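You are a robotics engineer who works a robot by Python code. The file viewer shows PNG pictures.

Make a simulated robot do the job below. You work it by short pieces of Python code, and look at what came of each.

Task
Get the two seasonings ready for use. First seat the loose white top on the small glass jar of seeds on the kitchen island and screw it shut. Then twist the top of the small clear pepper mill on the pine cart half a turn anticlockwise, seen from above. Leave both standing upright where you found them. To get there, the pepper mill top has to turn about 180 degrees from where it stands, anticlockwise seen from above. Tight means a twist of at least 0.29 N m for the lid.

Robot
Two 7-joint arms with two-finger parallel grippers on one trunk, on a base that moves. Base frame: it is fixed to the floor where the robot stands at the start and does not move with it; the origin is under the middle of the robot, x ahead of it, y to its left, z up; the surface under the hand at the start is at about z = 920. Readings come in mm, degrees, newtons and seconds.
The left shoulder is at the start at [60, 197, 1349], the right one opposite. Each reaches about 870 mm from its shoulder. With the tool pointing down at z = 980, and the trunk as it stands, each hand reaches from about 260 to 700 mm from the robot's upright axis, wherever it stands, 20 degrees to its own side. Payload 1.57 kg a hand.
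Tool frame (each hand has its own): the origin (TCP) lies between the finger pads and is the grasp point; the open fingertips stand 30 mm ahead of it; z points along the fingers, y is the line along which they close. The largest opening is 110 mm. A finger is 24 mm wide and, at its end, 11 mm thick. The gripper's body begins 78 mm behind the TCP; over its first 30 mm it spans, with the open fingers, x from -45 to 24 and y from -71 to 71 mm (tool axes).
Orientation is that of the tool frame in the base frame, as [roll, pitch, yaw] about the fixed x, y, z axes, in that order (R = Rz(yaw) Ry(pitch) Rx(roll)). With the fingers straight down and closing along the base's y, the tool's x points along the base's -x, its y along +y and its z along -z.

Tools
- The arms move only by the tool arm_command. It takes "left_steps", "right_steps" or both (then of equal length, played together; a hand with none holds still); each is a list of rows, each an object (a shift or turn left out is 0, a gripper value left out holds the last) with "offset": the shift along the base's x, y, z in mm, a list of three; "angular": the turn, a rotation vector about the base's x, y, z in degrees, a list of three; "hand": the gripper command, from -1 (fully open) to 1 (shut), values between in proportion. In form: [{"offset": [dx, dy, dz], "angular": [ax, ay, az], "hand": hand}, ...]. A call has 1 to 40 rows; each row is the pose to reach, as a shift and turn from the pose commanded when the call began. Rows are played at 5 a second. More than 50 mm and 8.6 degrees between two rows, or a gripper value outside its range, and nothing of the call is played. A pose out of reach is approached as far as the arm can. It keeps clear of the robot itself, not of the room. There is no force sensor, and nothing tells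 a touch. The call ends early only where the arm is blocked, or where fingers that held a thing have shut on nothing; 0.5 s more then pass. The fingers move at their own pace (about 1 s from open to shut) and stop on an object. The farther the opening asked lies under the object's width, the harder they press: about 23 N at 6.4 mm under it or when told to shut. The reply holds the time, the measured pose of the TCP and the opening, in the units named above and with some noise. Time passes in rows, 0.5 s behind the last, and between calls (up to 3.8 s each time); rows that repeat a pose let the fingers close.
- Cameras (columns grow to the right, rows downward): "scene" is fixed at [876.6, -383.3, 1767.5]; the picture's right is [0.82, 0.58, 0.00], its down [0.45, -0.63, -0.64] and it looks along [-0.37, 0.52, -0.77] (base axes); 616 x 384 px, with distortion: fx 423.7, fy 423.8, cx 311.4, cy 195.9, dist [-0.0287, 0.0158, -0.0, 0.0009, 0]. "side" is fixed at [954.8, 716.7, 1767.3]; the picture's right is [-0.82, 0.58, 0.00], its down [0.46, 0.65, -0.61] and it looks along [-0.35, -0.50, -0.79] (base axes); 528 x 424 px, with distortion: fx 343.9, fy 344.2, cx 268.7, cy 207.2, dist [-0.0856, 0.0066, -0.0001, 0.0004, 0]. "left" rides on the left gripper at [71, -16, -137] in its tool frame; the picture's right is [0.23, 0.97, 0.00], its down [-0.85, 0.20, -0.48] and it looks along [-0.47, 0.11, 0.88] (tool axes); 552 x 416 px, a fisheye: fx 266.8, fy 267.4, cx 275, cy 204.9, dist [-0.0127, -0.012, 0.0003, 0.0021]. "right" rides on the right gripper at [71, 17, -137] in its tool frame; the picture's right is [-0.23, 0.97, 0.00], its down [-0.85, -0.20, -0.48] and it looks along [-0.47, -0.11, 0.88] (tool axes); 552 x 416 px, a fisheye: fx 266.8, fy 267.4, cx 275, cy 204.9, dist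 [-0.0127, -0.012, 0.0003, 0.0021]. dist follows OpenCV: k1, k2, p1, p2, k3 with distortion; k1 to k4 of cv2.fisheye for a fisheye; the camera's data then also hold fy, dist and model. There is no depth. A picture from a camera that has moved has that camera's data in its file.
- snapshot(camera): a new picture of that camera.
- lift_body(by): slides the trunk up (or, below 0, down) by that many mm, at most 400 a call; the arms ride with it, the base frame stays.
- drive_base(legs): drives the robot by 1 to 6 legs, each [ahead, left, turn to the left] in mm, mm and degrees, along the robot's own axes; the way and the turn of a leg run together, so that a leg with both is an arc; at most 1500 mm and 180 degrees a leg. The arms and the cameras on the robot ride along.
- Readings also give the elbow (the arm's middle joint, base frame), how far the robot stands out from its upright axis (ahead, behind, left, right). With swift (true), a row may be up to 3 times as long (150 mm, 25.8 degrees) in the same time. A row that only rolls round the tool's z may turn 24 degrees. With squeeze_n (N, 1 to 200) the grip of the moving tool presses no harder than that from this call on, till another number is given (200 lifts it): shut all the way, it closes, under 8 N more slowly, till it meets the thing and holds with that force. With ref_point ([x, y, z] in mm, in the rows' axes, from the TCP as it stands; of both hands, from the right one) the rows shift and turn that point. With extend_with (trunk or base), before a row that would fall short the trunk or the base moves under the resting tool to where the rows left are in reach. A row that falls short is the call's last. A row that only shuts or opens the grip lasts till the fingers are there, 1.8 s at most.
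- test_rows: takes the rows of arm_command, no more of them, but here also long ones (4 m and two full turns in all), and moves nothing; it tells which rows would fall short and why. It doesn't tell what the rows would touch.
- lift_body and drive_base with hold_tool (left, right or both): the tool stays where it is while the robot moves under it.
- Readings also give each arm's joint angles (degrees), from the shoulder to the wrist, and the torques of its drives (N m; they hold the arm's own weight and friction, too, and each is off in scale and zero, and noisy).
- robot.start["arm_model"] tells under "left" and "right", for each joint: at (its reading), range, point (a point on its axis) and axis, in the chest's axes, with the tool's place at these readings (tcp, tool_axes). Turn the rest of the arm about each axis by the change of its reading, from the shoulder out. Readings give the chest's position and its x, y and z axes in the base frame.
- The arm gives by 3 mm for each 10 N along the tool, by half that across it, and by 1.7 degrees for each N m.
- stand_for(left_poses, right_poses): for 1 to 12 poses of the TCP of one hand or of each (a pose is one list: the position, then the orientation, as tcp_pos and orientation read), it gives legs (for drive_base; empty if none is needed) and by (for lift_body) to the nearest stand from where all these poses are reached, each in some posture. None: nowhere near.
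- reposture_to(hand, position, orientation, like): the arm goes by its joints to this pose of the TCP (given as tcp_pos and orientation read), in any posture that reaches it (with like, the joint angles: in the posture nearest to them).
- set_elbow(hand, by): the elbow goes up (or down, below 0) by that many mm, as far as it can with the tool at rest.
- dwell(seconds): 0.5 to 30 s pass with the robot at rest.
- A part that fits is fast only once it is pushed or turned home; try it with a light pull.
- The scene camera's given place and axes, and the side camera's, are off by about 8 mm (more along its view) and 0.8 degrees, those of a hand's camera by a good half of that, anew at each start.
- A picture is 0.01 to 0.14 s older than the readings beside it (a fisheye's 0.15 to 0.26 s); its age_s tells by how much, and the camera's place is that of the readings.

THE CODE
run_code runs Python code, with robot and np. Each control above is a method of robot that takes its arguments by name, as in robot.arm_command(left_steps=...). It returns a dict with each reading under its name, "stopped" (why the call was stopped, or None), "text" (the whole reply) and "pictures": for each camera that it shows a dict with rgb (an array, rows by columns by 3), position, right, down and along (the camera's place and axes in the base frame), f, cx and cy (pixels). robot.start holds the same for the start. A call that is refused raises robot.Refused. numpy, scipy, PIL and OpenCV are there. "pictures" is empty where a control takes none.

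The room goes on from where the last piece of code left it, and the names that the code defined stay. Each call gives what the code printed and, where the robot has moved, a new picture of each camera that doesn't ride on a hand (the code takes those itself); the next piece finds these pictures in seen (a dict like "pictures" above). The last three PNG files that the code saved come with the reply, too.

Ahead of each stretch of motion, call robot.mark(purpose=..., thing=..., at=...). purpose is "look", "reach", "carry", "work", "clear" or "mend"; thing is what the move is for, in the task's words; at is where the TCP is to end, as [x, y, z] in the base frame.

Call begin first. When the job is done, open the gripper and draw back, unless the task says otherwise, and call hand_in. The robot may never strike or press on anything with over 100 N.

Request:
begin()

```text
The code runs in /workdir/runs/start0.
t: 0.0
left_tcp_pos: [398.5, 311.0, 1254.7]
left_orientation: [-180.0, -0.1, 180.0]
left_gripper_width: 110.1
left_joint angles: [17.9, 8.8, -0.8, 116.8, 0.2, 54.3, -18.7]
left_joint torques: [0.46, -9.85, 0.27, -4.98, -0.01, 0.08, -0.09]
left_elbow: [139.2, 224.1, 1649.8]
right_tcp_pos: [447.3, -55.0, 1290.0]
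right_orientation: [-180.0, -0.1, -179.9]
right_gripper_width: 110.1
right_joint angles: [-21.4, 15.4, -1.4, 100.9, 0.4, 63.7, 19.9]
right_joint torques: [0.09, -12.57, 0.46, -5.45, 0.05, 0.06, -0.06]
right_elbow: [169.8, -154.9, 1641.1]
trunk travel left (down, up): [-844.0, 146.0]
robot x, y, heading: [-1.2, -0.8, -0.1]
stands out: [496.0, 290.0, 382.0, 283.0]
chest position: [1.1, 0.5, 1348.2]
chest axes: [[1.0, 0.0, -0.0018], [0.0, 1.0, -0.0008], [0.0018, 0.0008, 1.0]]
at 0 s; pictures: scene, side
```

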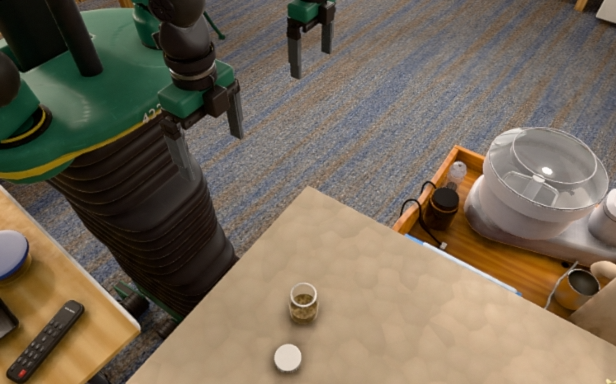

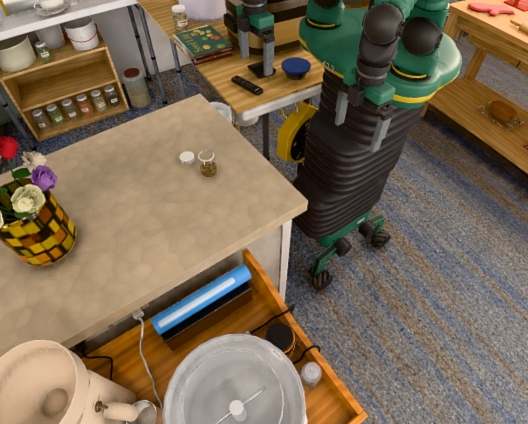

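```python
import cv2, json
from PIL import Image
print(robot.start.keys())
for k,v in robot.start.items():
    if k not in ('pictures','text'): print(k, v)
def save(p,name,box=None,s=2):
    im=Image.fromarray(p['rgb'] if isinstance(p,dict) else p)
    if box: im=im.crop(box)
    im=im.resize((int(im.width*s),int(im.height*s)),Image.BICUBIC); im.save(name)
P={}
for c in ['scene','side','left','right']:
    r=robot.snapshot(camera=c); P[c]=r['pictures'][c]
    print(c,{k:v for k,v in P[c].items() if k!='rgb'})
save(P['scene'],'scene.png');save(P['side'],'side.png');save(P['left'],'left.png');save(P['right'],'right.png')
```

```text
dict_keys(['stopped', 'text', 't', 'left_tcp_pos', 'left_orientation', 'left_gripper_width', 'left_joint angles', 'left_joint torques', 'left_elbow', 'right_tcp_pos', 'right_orientation', 'right_gripper_width', 'right_joint angles', 'right_joint torques', 'right_elbow', 'trunk travel left (down, up)', 'robot x, y, heading', 'stands out', 'chest position', 'chest axes', 'pictures', 'arm_model'])
stopped None
t 0.0
left_tcp_pos [398.5, 311.0, 1254.7]
left_orientation [-180.0, -0.1, 180.0]
left_gripper_width 110.1
left_joint angles [17.9, 8.8, -0.8, 116.8, 0.2, 54.3, -18.7]
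left_joint torques [0.46, -9.85, 0.27, -4.98, -0.01, 0.08, -0.09]
left_elbow [139.2, 224.1, 1649.8]
right_tcp_pos [447.3, -55.0, 1290.0]
right_orientation [-180.0, -0.1, -179.9]
right_gripper_width 110.1
right_joint angles [-21.4, 15.4, -1.4, 100.9, 0.4, 63.7, 19.9]
right_joint torques [0.09, -12.57, 0.46, -5.45, 0.05, 0.06, -0.06]
right_elbow [169.8, -154.9, 1641.1]
trunk travel left (down, up) [-844.0, 146.0]
robot x, y, heading [-1.2, -0.8, -0.1]
stands out [496.0, 290.0, 382.0, 283.0]
chest position [1.1, 0.5, 1348.2]
chest axes [[1.0, 0.0, -0.0018], [0.0, 1.0, -0.0008], [0.0018, 0.0008, 1.0]]
arm_model {'left': {'at': [17.89, 8.83, -0.75, 116.82, 0.16, 54.31, -18.72], 'range': [[-129.0, 129.0], [-18.0, 155.0], [-147.0, 147.0], [2.0, 147.0], [-164.0, 164.0], [-115.0, 115.0], [-172.0, 172.0]], 'point': [[57.7, 196.1, -98.8], [57.6, 196.1, 1.2], [71.0, 200.4, 93.3], [135.6, 221.7, 302.9], [231.5, 254.0, 274.2], [393.6, 309.0, 151.9], [393.8, 309.0, 81.9]], 'axis': [[-0.0018, -0.0008, 1.0], [-0.3072, 0.9517, 0.0002], [-0.1443, -0.0463, -0.9885], [-0.3195, 0.9476, 0.0022], [-0.7707, -0.2612, 0.5813], [-0.321, 0.9471, 0.0], [-0.0025, -0.0009, 1.0]], 'slides': [False, False, False, False, False, False, False], 'tcp': [394.2, 309.2, -91.1], 'tool_axes': [[-1.0, 0.0, -0.0025], [0.0, 1.0, 0.0009], [0.0025, 0.0009, -1.0]]}, 'right': {'at': [-21.42, 15.38, -1.36, 100.88, 0.4, 63.7, 19.89], 'range': [[-129.0, 129.0], [-18.0, 155.0], [-147.0, 147.0], [2.0, 147.0], [-164.0, 164.0], [-115.0, 115.0], [-172.0, 172.0]], 'point': [[57.7, -198.2, -99.1], [57.6, -198.3, 0.9], [80.4, -189.4, 90.8], [165.9, -156.8, 291.2], [264.1, -120.9, 279.4], [441.6, -56.6, 186.7], [441.8, -56.5, 116.7]], 'axis': [[0.0018, 0.0008, -1.0], [-0.3651, 0.9309, 0.0001], [0.2452, 0.0961, 0.9647], [-0.3437, 0.9391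, -0.0061], [0.8439, 0.306, -0.4406], [-0.3408, 0.9402, 0.0002], [0.0026, 0.0011, -1.0]], 'slides': [False, False, False, False, False, False, False], 'tcp': [442.2, -56.3, -56.3], 'tool_axes': [[-1.0, -0.0005, -0.0026], [-0.0005, 1.0, 0.0011], [0.0026, 0.0011, -1.0]]}}
scene {'position': array([ 876.6, -383.3, 1767.5]), 'right': array([0.8152, 0.5791, 0.    ]), 'down': array([ 0.447 , -0.6292, -0.6359]), 'along': array([-0.3683,  0.5184, -0.7718]), 'f': 423.7, 'cx': 311.4, 'cy': 195.9, 'fy': 423.8, 'dist': array([-0.0287,  0.0158, -0.    ,  0.0009,  0.    ]), 'model': 'radial', 'age_s': 0.12}
side {'position': array([ 954.8,  716.7, 1767.3]), 'right': array([-0.8178,  0.5755,  0.    ]), 'down': array([ 0.4554,  0.647 , -0.6116]), 'along': array([-0.352 , -0.5001, -0.7912]), 'f': 343.9, 'cx': 268.7, 'cy': 207.2, 'fy': 344.2, 'dist': array([-0.0856,  0.0066, -0.0001,  0.0004,  0.    ]), 'model': 'radial', 'age_s': 0.118}
left {'position': array([ 327.3,  294.3, 1391.1]), 'right': array([-0.2268,  0.9739, -0.0023]), 'down': array([0.8547, 0.2002, 0.4789]), 'along': array([ 0.4669,  0.1066, -0.8779]), 'f': 266.8, 'cx': 275.0, 'cy': 204.9, 'fy': 267.4, 'dist': array([-0.0127, -0.012 ,  0.0003,  0.0021]), 'model': 'fisheye', 'age_s': 0.189}
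right {'position': array([ 376.8,  -37.3, 1427.8]), 'right': array([2.258e-01, 9.742e-01, 3.000e-04]), 'down': array([ 0.8555, -0.1984,  0.4782]), 'along': array([ 0.4659, -0.1077, -0.8782]), 'f': 266.8, 'cx': 275.0, 'cy': 204.9, 'fy': 267.4, 'dist': array([-0.0127, -0.012 ,  0.0003,  0.0021]), 'model': 'fisheye', 'age_s': 0.203}
at 0 s; pictures: side.png, left.png, right.png
```

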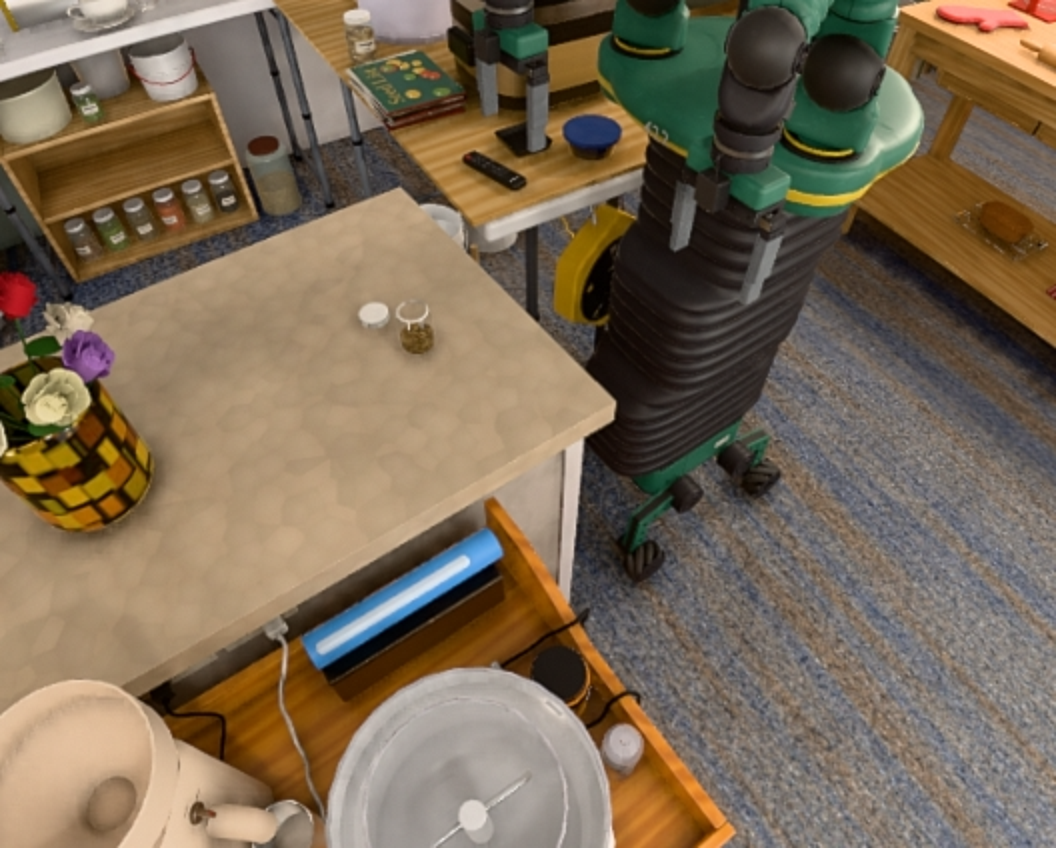

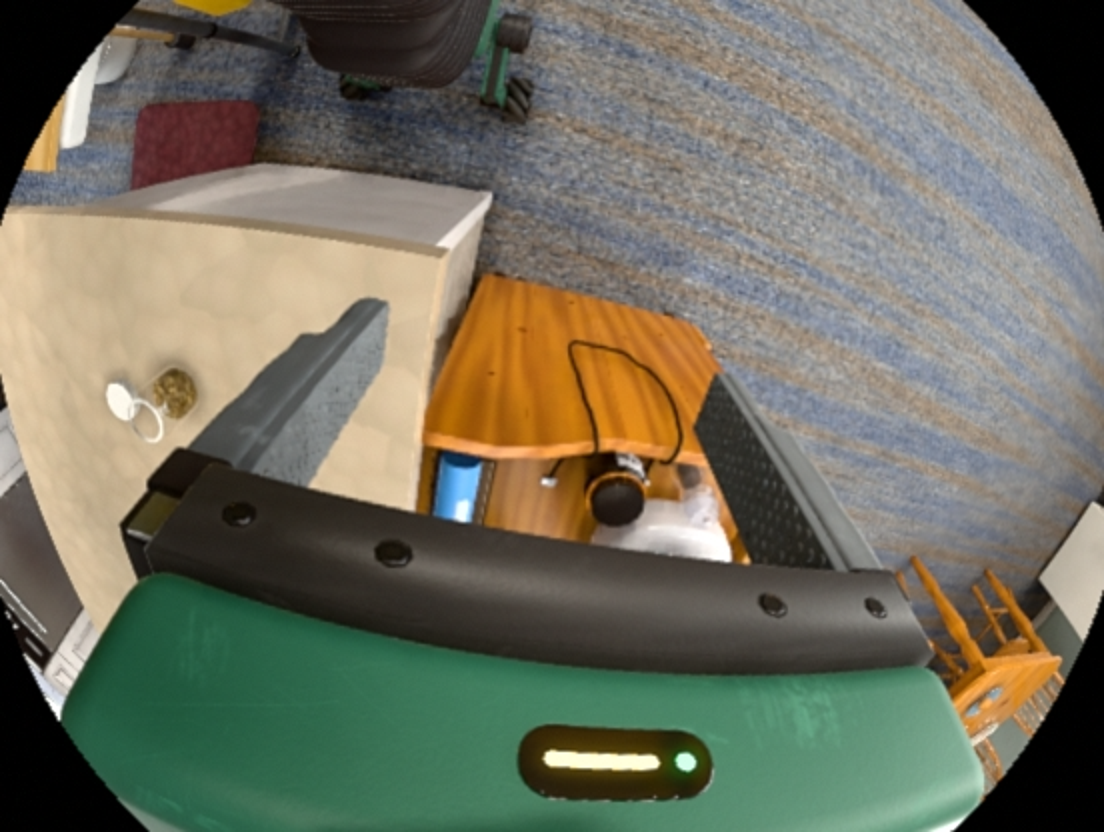

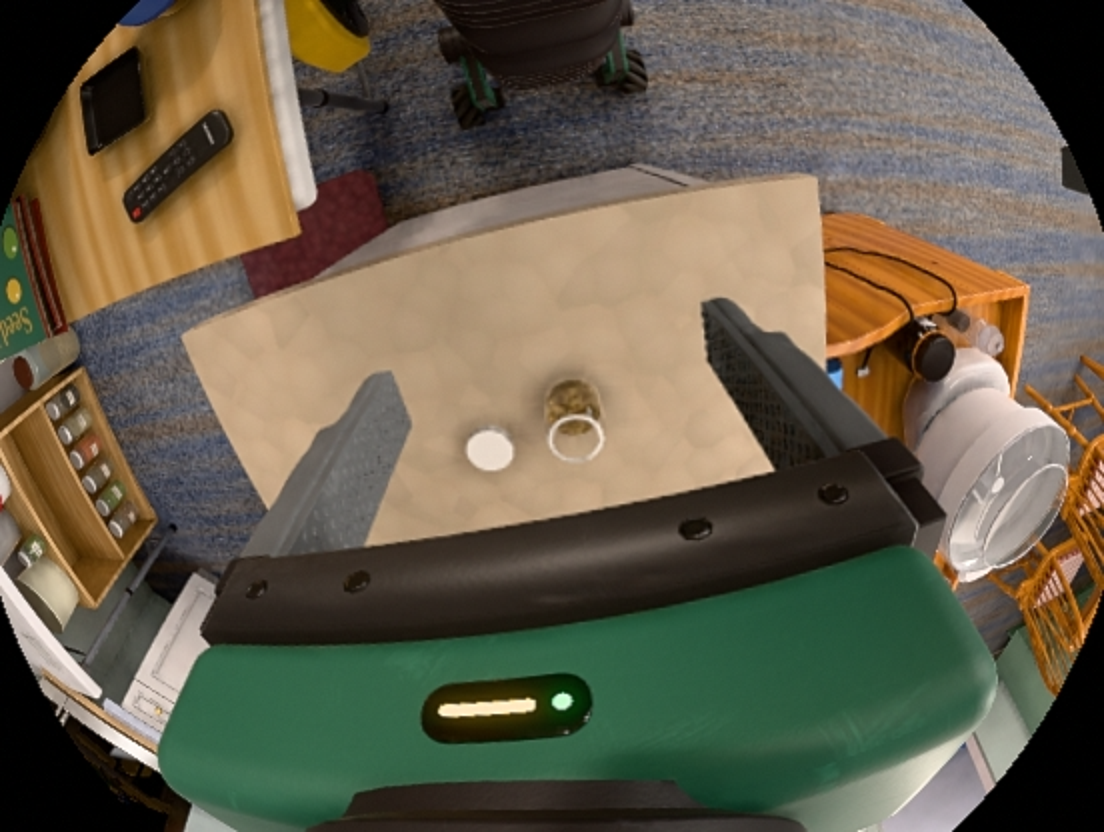

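```python
from scipy.spatial.transform import Rotation as Rot
from scipy.optimize import least_squares
np.set_printoptions(precision=2,suppress=True,linewidth=150)
def Kmat(p): return np.array([[p['f'],0,p['cx']],[0,p.get('fy',p['f']),p['cy']],[0,0,1.]])
def Rc(p): return np.array([p['right'],p['down'],p['along']],float)
def ray(p,u,v):
    pt=np.array([[[u,v]]],float)
    if p['model']=='fisheye': n=cv2.fisheye.undistortPoints(pt,Kmat(p),np.array(p['dist'],float))[0,0]
    else: n=cv2.undistortPoints(pt,Kmat(p),np.array(p['dist'],float))[0,0]
    d=Rc(p).T@np.array([n[0],n[1],1]); return np.array(p['position'],float),d/np.linalg.norm(d)
def proj(p,X):
    X=np.atleast_2d(np.array(X,float)); Y=(X-p['position'])@Rc(p).T
    if p['model']=='fisheye': o,_=cv2.fisheye.projectPoints(Y[:,None,:].copy(),np.zeros(3),np.zeros(3),Kmat(p),np.array(p['dist'],float))
    else: o,_=cv2.projectPoints(Y[:,None,:].copy(),np.zeros(3),np.zeros(3),Kmat(p),np.array(p['dist'],float))
    return o[:,0,:]
def onz(p,u,v,z):
    o,d=ray(p,u,v); return o+d*(z-o[2])/d[2]
def tri(obs):
    A=np.zeros((3,3));b=np.zeros(3);rs=[]
    for p,u,v in obs:
        o,d=ray(p,u,v);M=np.eye(3)-np.outer(d,d);A+=M;b+=M@o;rs.append((o,M))
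    X=np.linalg.solve(A,b); return X,np.array([np.linalg.norm(M@(X-o)) for o,M in rs])
def avg(c,n=6):
    ims=[]
    for i in range(n):
        p=robot.snapshot(camera=c)['pictures'][c]; ims.append(p['rgb'].astype(float))
    q=dict(p); q['rgb']=np.clip(np.mean(ims,0),0,255).astype(np.uint8); return q
def zoom(p,cx,cy,h=40,s=10,pts=None,step=10,gam=1.0):
    x0=int(cx-h);y0=int(cy-h)
    im=np.array(Image.fromarray(p['rgb']).crop((x0,y0,x0+2*h,y0+2*h)).resize((2*h*s,2*h*s),Image.BICUBIC))
    if gam!=1: im=(255*(im/255.)**gam).astype(np.uint8)
    for u in range((x0//step+1)*step,x0+2*h,step):
        X=int((u-x0+.5)*s); cv2.line(im,(X,0),(X,8),(255,255,0),1); cv2.putText(im,str(u),(X-12,20),0,.38,(255,255,0),1)
    for v in range((y0//step+1)*step,y0+2*h,step):
        Y=int((v-y0+.5)*s); cv2.line(im,(0,Y),(8,Y),(255,255,0),1); cv2.putText(im,str(v),(10,Y+4),0,.38,(255,255,0),1)
    if pts is not None:
        for u,v in pts: cv2.circle(im,(int((u-x0+.5)*s),int((v-y0+.5)*s)),1,(255,0,0),-1)
    return im
def sv(name,*ims): Image.fromarray(np.hstack(ims)).save(name)
for c in P: P[c]=avg(c)
P0=dict(P)
sv('a.png',zoom(P['scene'],297,330,50,8),zoom(P['side'],197,160,25,16))
sv('b.png',zoom(P['left'],75,200,40,10),zoom(P['right'],270,215,50,8))
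sv('c.png',zoom(P['scene'],450,190,50,8),zoom(P['side'],305,365,50,8))
print(robot.snapshot(camera='scene')['text'])
```

```text
taken
at 0 s; pictures: a.png, b.png, c.png
```

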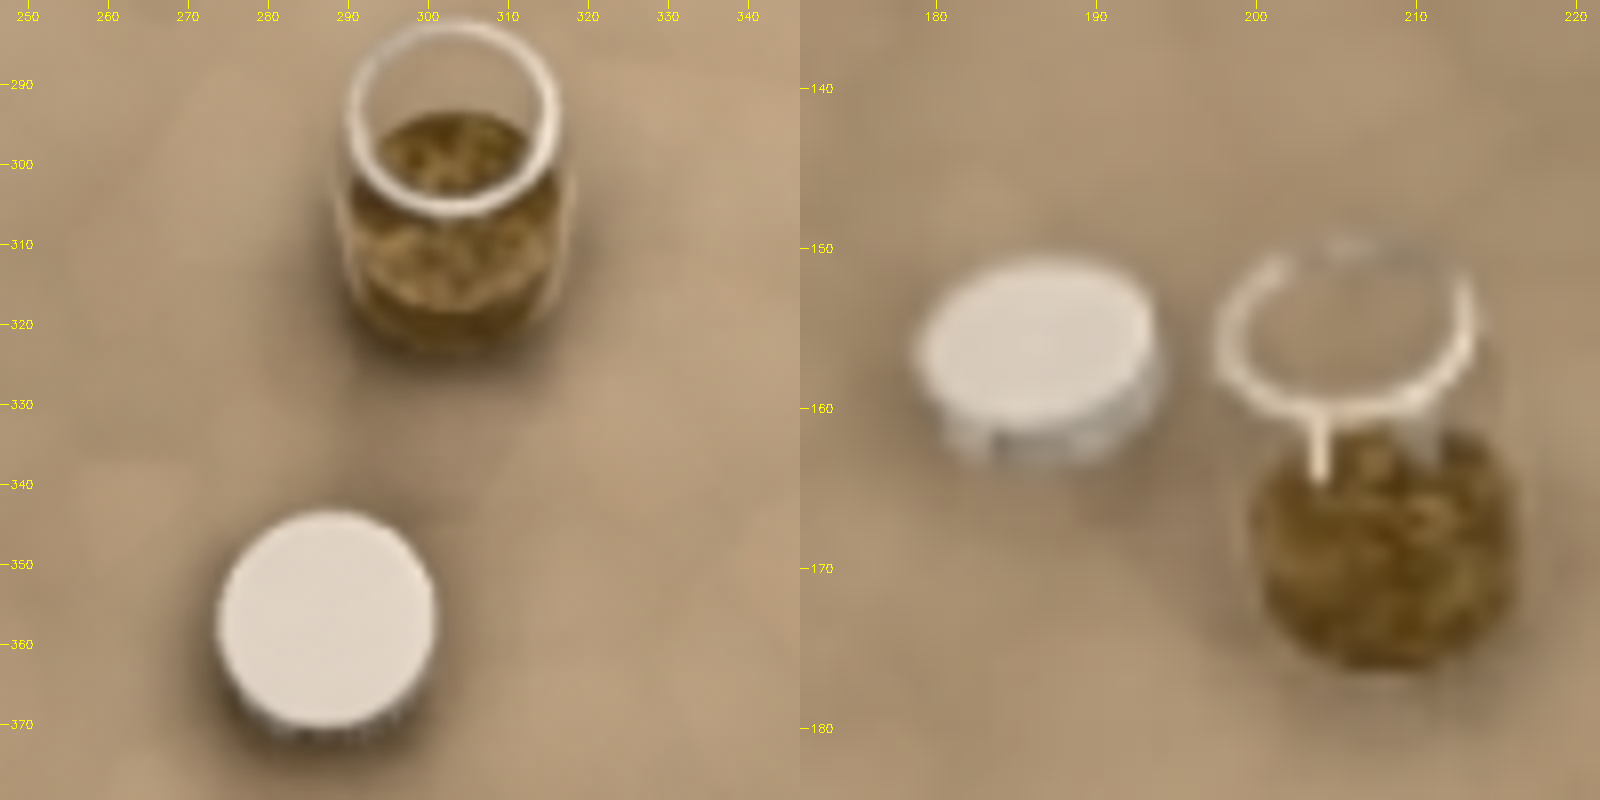

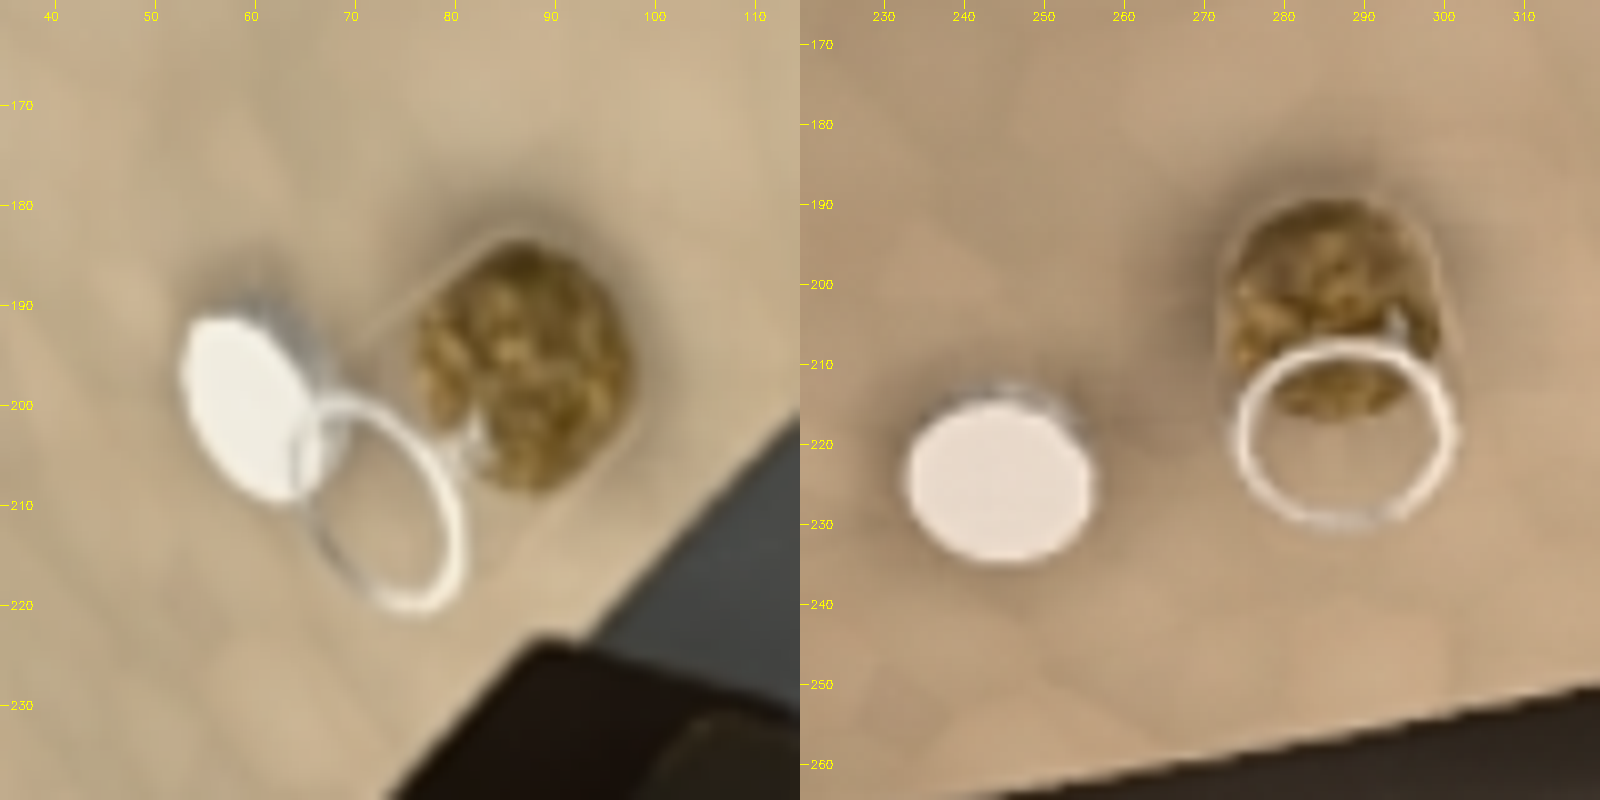

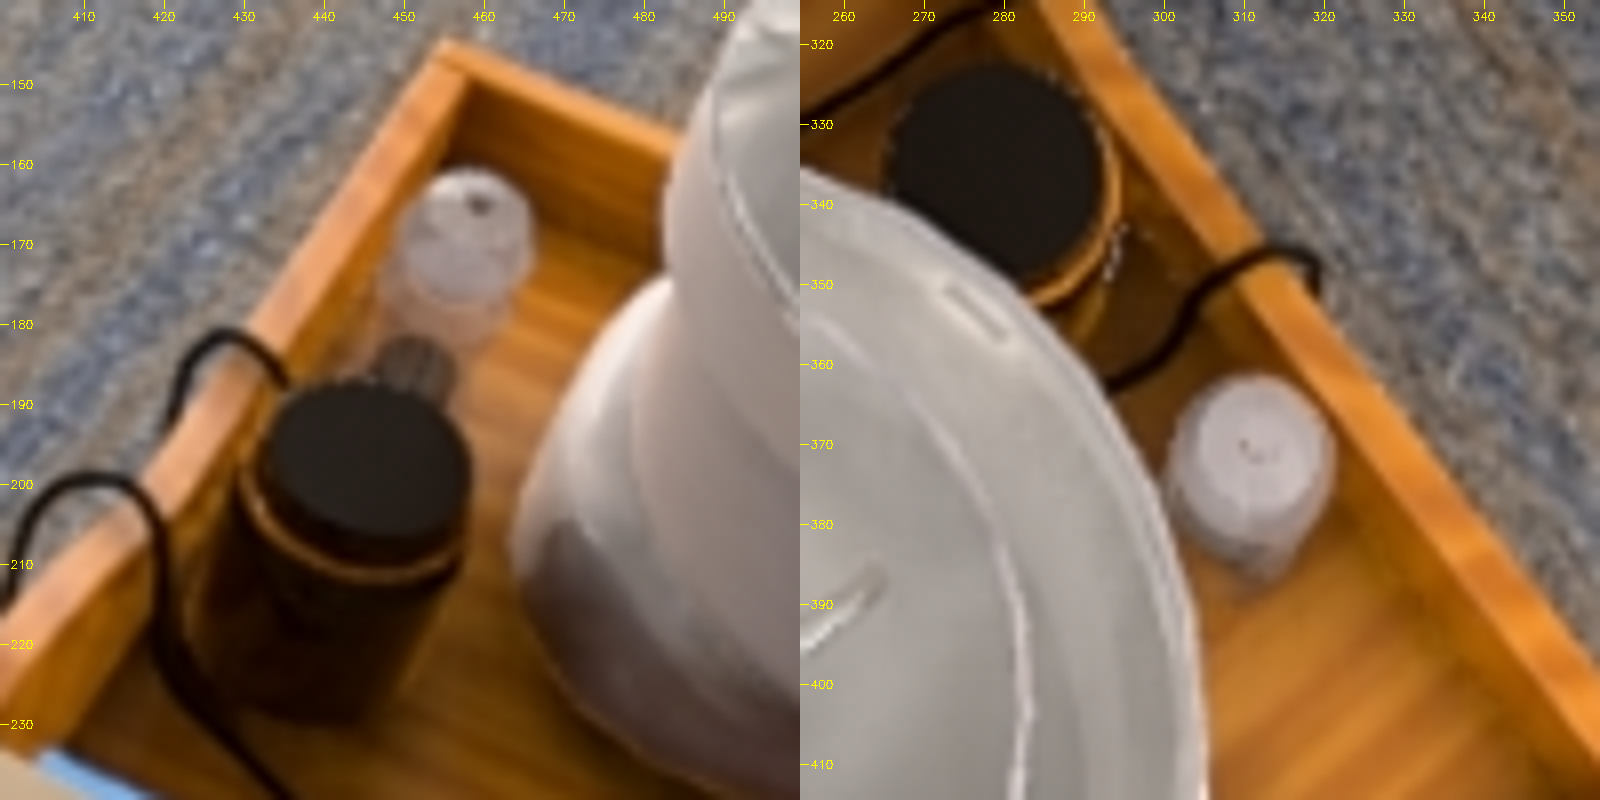

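```python
obs={'lid':{'scene':(287.4,356.8),'side':(186.3,155.7),'left':(59.5,200.4),'right':(244.5,224.7)},
'rim':{'scene':(303.2,294.1),'side':(205.6,155.1),'left':(72.4,210.0),'right':(287.7,218.8)},
'mill':{'scene':(459,165.5),'side':(312,370)}}
for k,o in obs.items():
    print(k,tri([(P[c],*o[c]) for c in o]))
sv('a.png',zoom(P['left'],335,250,50,8),zoom(P['right'],480,165,50,8))
sv('b.png',zoom(P['scene'],308,187,20,10),zoom(P['side'],305,205,20,10),zoom(P['left'],222,126,20,10),zoom(P['right'],408,88,20,10))
save(P['scene'],'c.png',s=2.5)
```

```text
lid (array([ 679.18, -179.57,  928.69]), array([ 4.65, 10.43, 11.23,  4.41]))
rim (array([646.13, -77.04, 991.66]), array([6.24, 9.66, 9.1 , 3.93]))
mill (array([735.98, 617.58, 815.86]), array([11.01, 11.01]))
at 0 s; pictures: a.png, b.png, c.png
```

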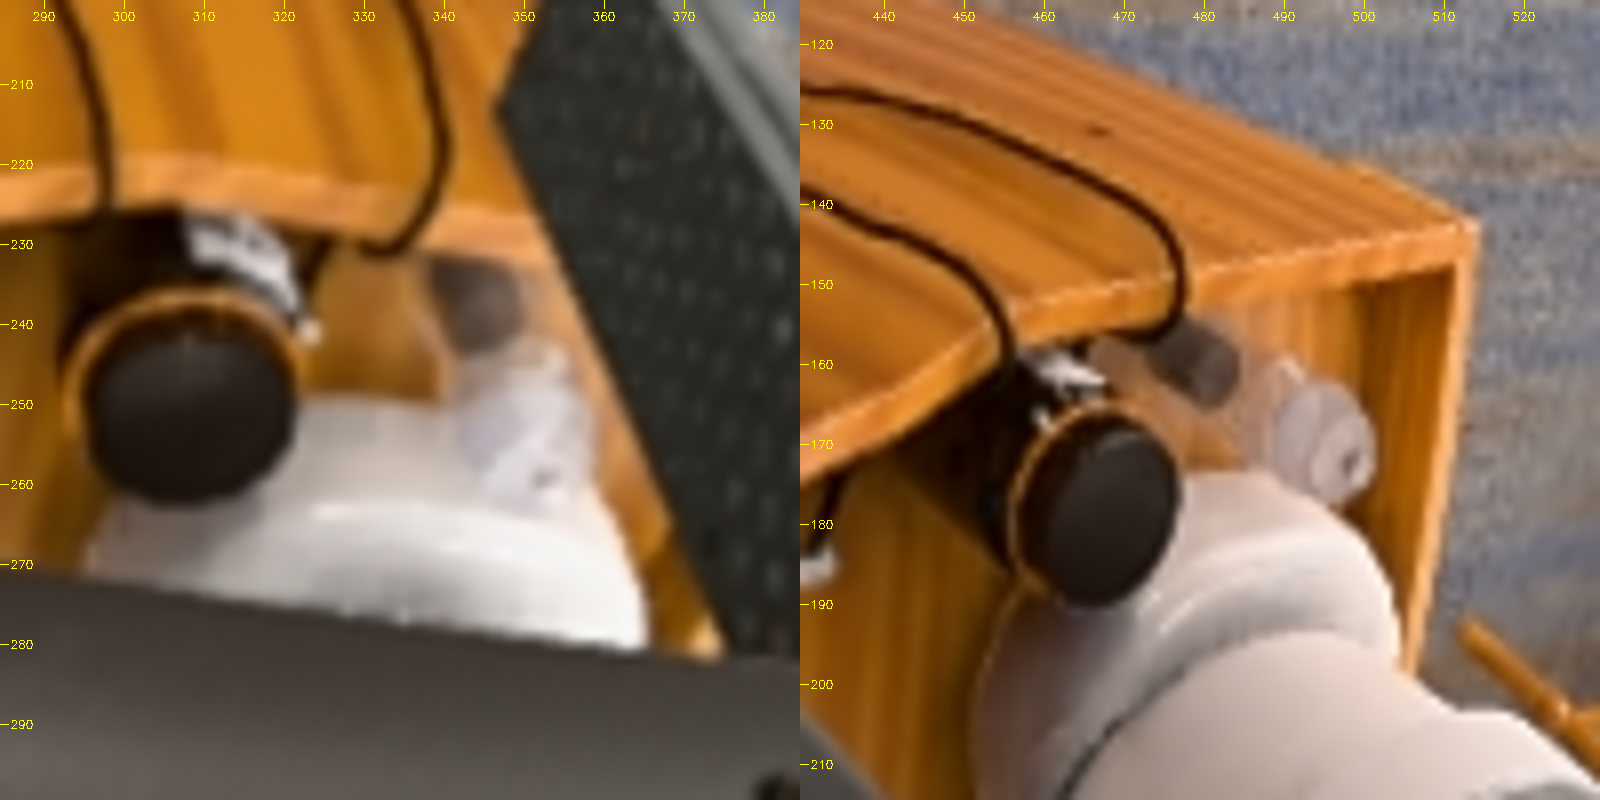

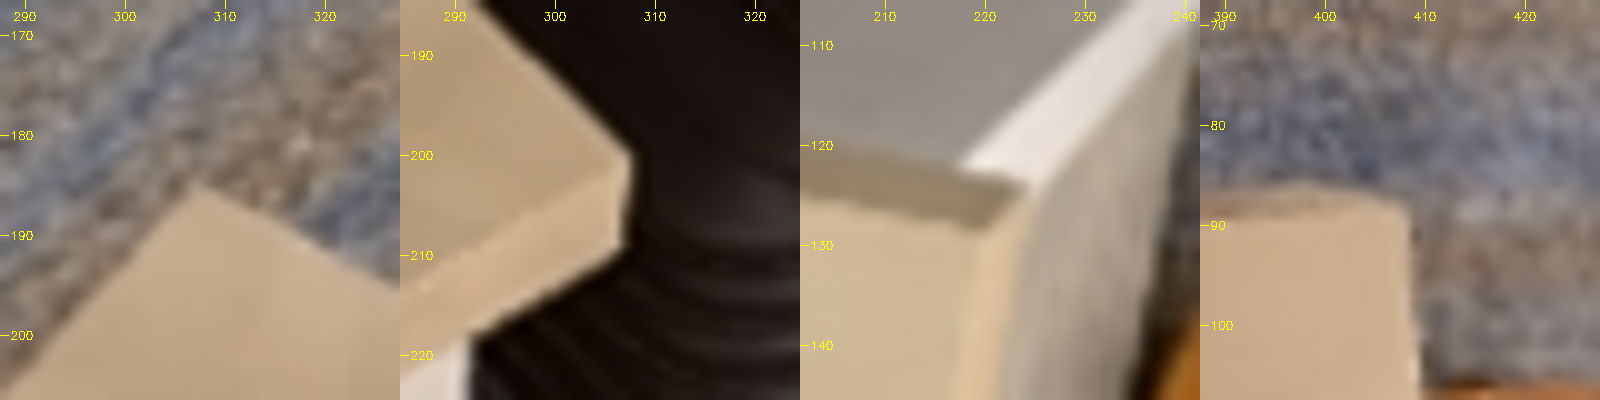

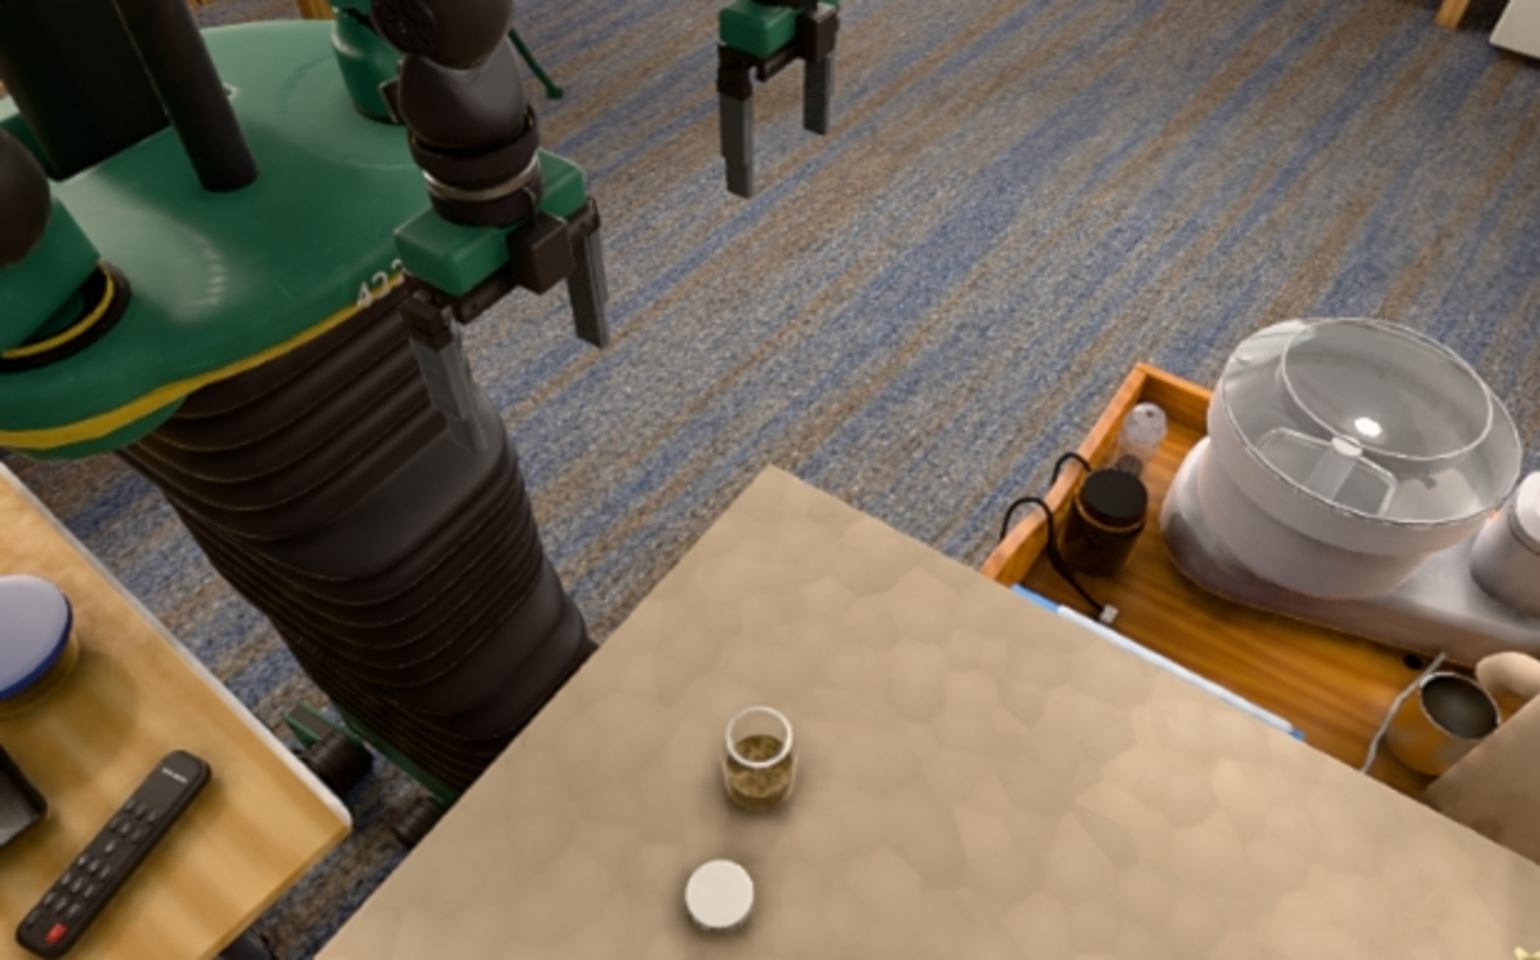

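```python
def Rof(o): return Rot.from_euler('xyz',o,degrees=True).as_matrix()
S=robot.start
def tips(S,h):
    R=Rof(S[h+'_orientation']);t=np.array(S[h+'_tcp_pos']);w=S[h+'_gripper_width']/2
    L=np.array([[x,sg*y,30] for sg in(-1,1) for y in (w,w+11) for x in (-12,12)])
    return L@R.T+t
ims=[]
for c in ['scene','side']:
    row=[]
    for h in ['left','right']:
        uv=proj(P[c],tips(S,h))
        for k in (0,4):
            m=uv[k:k+4].mean(0); row.append(zoom(P[c],m[0],m[1],16,12,uv,step=5,gam=.7)); print(c,h,k,uv[k:k+4].ravel())
    ims.append(np.hstack(row))
sv('a.png',np.vstack(ims))
row=[]
for c in ['left','right']:
    uv=proj(P[c],tips(S,c))
    for k in (0,4):
        m=uv[k:k+4].mean(0); row.append(zoom(P[c],m[0],m[1],35,8,uv,gam=.8)); print(c,k,uv[k:k+4].ravel())
sv('b.png',np.vstack([np.hstack(row[:2]),np.hstack(row[2:])]))
```

```text
scene left 0 [306.93  74.19 298.09  70.48 303.96  76.62 295.1   72.86]
scene left 4 [334.72  51.48 326.14  48.19 337.31  49.37 328.77  46.11]
scene right 0 [199.53 173.92 189.11 167.69 194.67 178.04 184.23 171.71]
scene right 4 [244.17 136.15 233.98 130.84 248.27 132.69 238.1  127.47]
side left 0 [340.78 121.4  347.76 118.   337.8  119.11 344.77 115.76]
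side left 4 [372.73 146.07 379.78 142.16 376.15 148.72 383.2  144.77]
side right 0 [244.62  53.33 251.47  50.96 242.61  51.83 249.44  49.48]
side right 4 [266.15  69.46 273.23  66.81 268.45  71.19 275.55  68.52]
left 0 [195.42 181.6  199.19 149.39 180.85 178.65 183.83 146.56]
left 4 [344.51 212.67 355.78 183.88 357.62 215.48 369.28 187.33]
right 0 [204.76 211.36 193.55 182.68 191.75 214.16 180.16 186.13]
right 4 [353.03 180.4  349.12 148.28 367.58 177.47 364.45 145.46]
at 0 s; pictures: a.png, b.png
```

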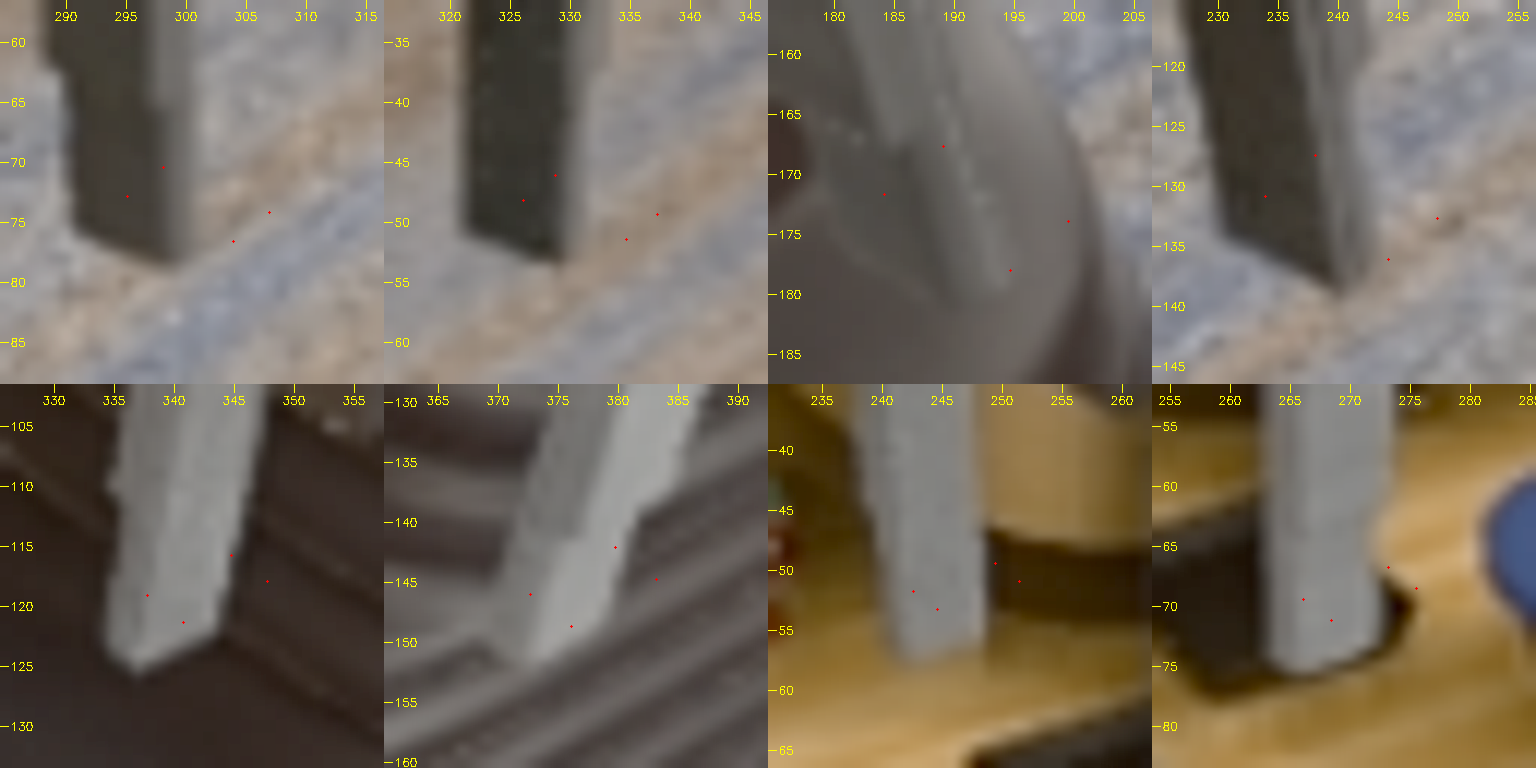

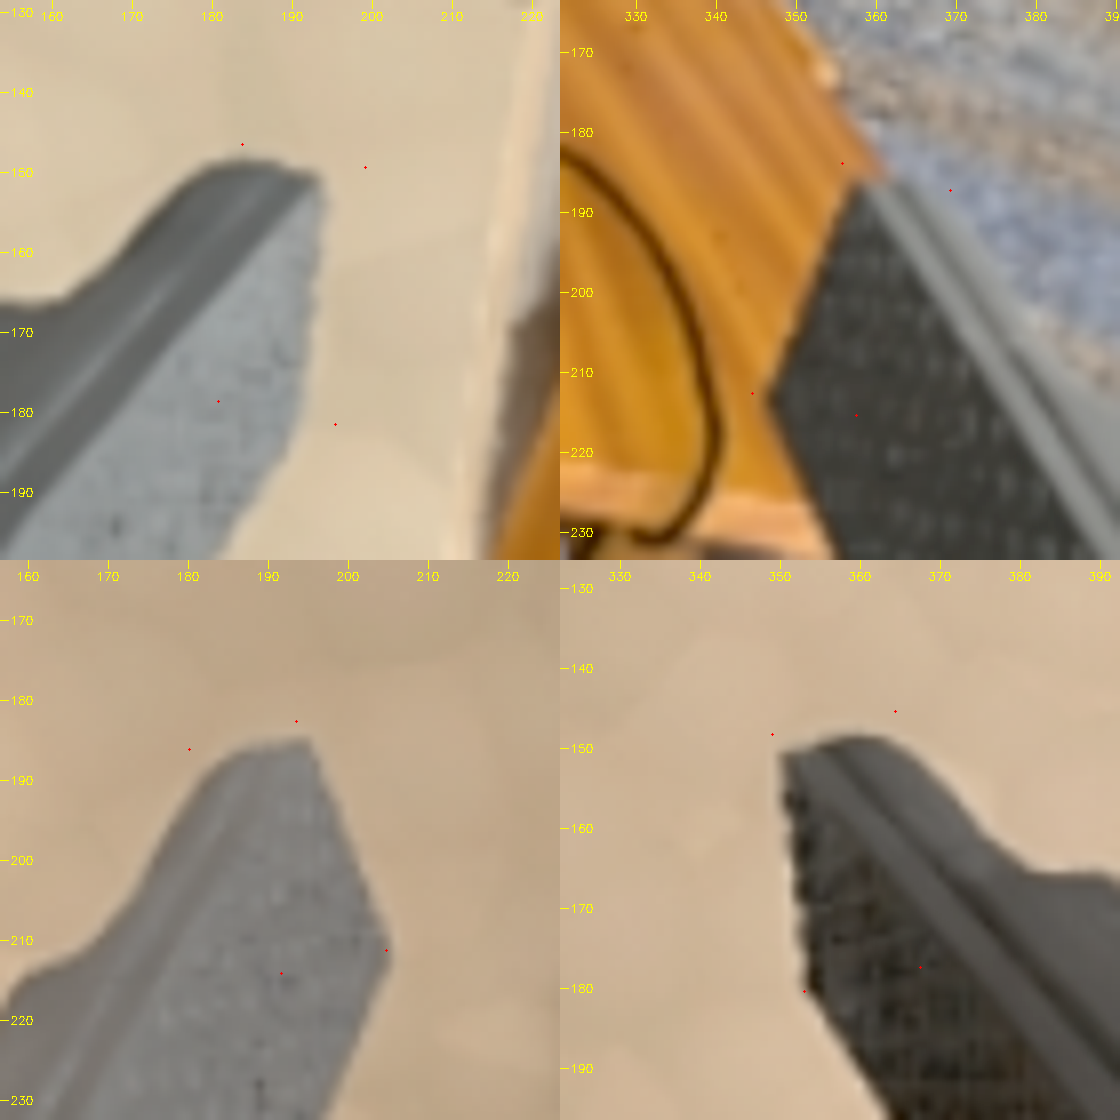

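```python
CAMS=['scene','side','left','right']
def corr(p,x):
    q=dict(p);R=Rc(p); q['position']=np.array(p['position'])+R.T@x[:3]
    R2=Rot.from_rotvec(x[3:],degrees=True).as_matrix()@R
    q['right'],q['down'],q['along']=R2; return q
TL=tips(S,'left');TR=tips(S,'right')
def shr(T):
    T=T.copy()
    for i in range(0,8,2):
        m=(T[i]+T[i+1])/2; T[i]=m+(T[i]-m)*.96;T[i+1]=m+(T[i+1]-m)*.96
    return T
TL=shr(TL);TR=shr(TR)
KN=[('left',P0['left'],TL[0],(190.6,183),1),('left',P0['left'],TL[1],(193.6,150.7),1),('left',P0['left'],TL[4],(346.3,213.7),1),('left',P0['left'],TL[5],(357.6,186),1),
('right',P0['right'],TR[0],(205.6,212.5),1),('right',P0['right'],TR[1],(195,184.7),1),('right',P0['right'],TR[4],(353,180.5),1),('right',P0['right'],TR[5],(349.8,150.7),1)]
for X,uv in [(TL[2],(299.3,78.8)),(TL[3],(290.7,75.5)),(TL[4],(329.5,53.6)),(TL[5],(321.3,51)),(TR[4],(240,139)),(TR[5],(230.5,134))]: KN.append(('scene',P0['scene'],X,uv,.7))
for X,uv in [(TL[0],(337,125.7)),(TL[1],(343.6,122.2)),(TL[6],(372.6,152.5)),(TL[7],(379.3,148.8)),(TR[0],(242.3,57.7)),(TR[1],(248.6,55.5)),(TR[6],(265.8,76)),(TR[7],(272.7,73.3))]: KN.append(('side',P0['side'],X,uv,.7))
obs['mill']={'scene':(459.3,165),'side':(311.5,370.5),'left':(352.3,259),'right':(498.2,172)}
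obs['icorner']={'scene':(307,184.8),'side':(307.7,200.2),'left':(219.8,128.8),'right':(408.2,88)}
UN={k:[(c,P0[c],uv,.5) for c,uv in o.items()] for k,o in obs.items()}
def BA():
    ks=list(UN); X0=[tri([(p,*uv) for c,p,uv,s in UN[k]])[0] for k in ks]
    def res(x):
        C={c:x[6*i:6*i+6] for i,c in enumerate(CAMS)};r=[]
        for c in CAMS:
            sg=np.array([5,5,9,.5,.5,.5])*(1 if c in('scene','side') else .6); r+=list(C[c]/sg)
        for c,p,X,uv,s in KN: r+=list((proj(corr(p,C[c]),X)[0]-uv)/s)
        for i,k in enumerate(ks):
            for c,p,uv,s in UN[k]: r+=list((proj(corr(p,C[c]),x[24+3*i:27+3*i])[0]-uv)/s)
        return np.array(r)
    o=least_squares(res,np.r_[np.zeros(24),np.ravel(X0)],loss='soft_l1',f_scale=2)
    cov=np.linalg.inv(o.jac.T@o.jac);sd=np.sqrt(np.diag(cov))
    global CC,PT
    CC={c:o.x[6*i:6*i+6] for i,c in enumerate(CAMS)};PT={k:o.x[24+3*i:27+3*i] for i,k in enumerate(ks)}
    for c in CAMS: print(c,CC[c])
    for i,k in enumerate(ks): print(k,PT[k],sd[24+3*i:27+3*i],[ (c,(proj(corr(p,CC[c]),PT[k])[0]-uv).round(1).tolist()) for c,p,uv,s in UN[k]])
    print('rms',np.sqrt(np.mean(o.fun**2)),np.abs(o.fun).max())
BA()
Q={c:corr(P0[c],CC[c]) for c in CAMS}
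def circ(c,r,n=24): 
    a=np.linspace(0,2*np.pi,n,endpoint=False); return np.c_[c[0]+r*np.cos(a),c[1]+r*np.sin(a),np.full(n,c[2])]
for c,a,b,k in [('scene',(273.7,357),(301.1,357),'lid'),('right',(232.8,224.7),(256.3,224.7),'lid'),('scene',(290,294),(316.5,294),'rim'),('right',(273.7,219),(301.6,219),'rim')]:
    print(k,np.linalg.norm(onz(Q[c],*a,PT[k][2])-onz(Q[c],*b,PT[k][2])))
```

```text
scene [-2.22 -1.82 -1.65 -0.16 -0.59 -0.7 ]
side [ 5.15 -1.81 -3.63 -0.49 -0.16  0.  ]
left [-0.14 -0.73  7.27 -0.32 -0.36 -0.31]
right [-0.8  -1.13 -1.52  0.1  -0.08 -0.  ]
lid [ 674.04 -175.96  931.5 ] [1.66 1.61 2.44] [('scene', [-0.2, -0.1]), ('side', [-0.1, 0.1]), ('left', [0.2, -0.1]), ('right', [-0.1, 0.2])]
rim [641.53 -73.6  994.47] [1.35 1.2  1.92] [('scene', [0.0, -0.0]), ('side', [-0.0, 0.2]), ('left', [-0.2, -0.2]), ('right', [0.1, 0.1])]
mill [739.82 616.29 828.95] [2.01 2.25 3.34] [('scene', [0.1, 0.5]), ('side', [0.0, -0.3]), ('left', [0.5, 0.1]), ('right', [0.0, 0.0])]
icorner [445.23 222.81 919.56] [1.2  1.08 2.04] [('scene', [0.5, -0.2]), ('side', [-0.2, 0.2]), ('left', [-0.2, -0.2]), ('right', [0.1, -0.2])]
rms 0.48568597683420534 1.4052657302035638
lid 53.72550797494868
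lid 52.878650432146834
rim 52.92000352801164
rim 53.525798341934674
at 0 s; pictures: none, as the robot has not moved
```

```python
J=PT['rim'].copy();L=PT['lid'].copy();M=PT['mill'].copy()
mod=np.vstack([circ(J,26),circ([J[0],J[1],920],29),circ([J[0],J[1],975],29),circ(L,26.5),circ([L[0],L[1],920],26.5)])
sv('a.png',zoom(Q['scene'],297,327,50,8,proj(Q['scene'],mod)),zoom(Q['side'],197,160,25,16,proj(Q['side'],mod)))
sv('b.png',zoom(Q['left'],75,200,40,10,proj(Q['left'],mod)),zoom(Q['right'],270,215,50,8,proj(Q['right'],mod)))
mod=np.vstack([circ([M[0],M[1],z],r) for z,r in[(829,20),(800,27),(760,27),(700,27)]])
sv('c.png',np.vstack([np.hstack([zoom(Q['scene'],452,178,25,12,proj(Q['scene'],mod)),zoom(Q['side'],310,372,25,12,proj(Q['side'],mod))]),np.hstack([zoom(Q['left'],348,245,25,12,proj(Q['left'],mod)),zoom(Q['right'],486,165,25,12,proj(Q['right'],mod))])]))
print('cart corner',tri([(Q['scene'],455,144.5),(Q['side'],367.5,416),(Q['right'],514,142)]))
print('dark jar top',tri([(Q['scene'],445.5,197),(Q['side'],279,336.5),(Q['left'],308.3,251.5),(Q['right'],467.5,179)]))
```

```text
cart corner (array([677.85, 784.3 , 752.17]), array([0.54, 1.35, 1.81]))
dark jar top (array([752.38, 490.79, 807.92]), array([1.83, 1.12, 0.99, 2.12]))
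at 0 s; pictures: a.png, b.png, c.png
```

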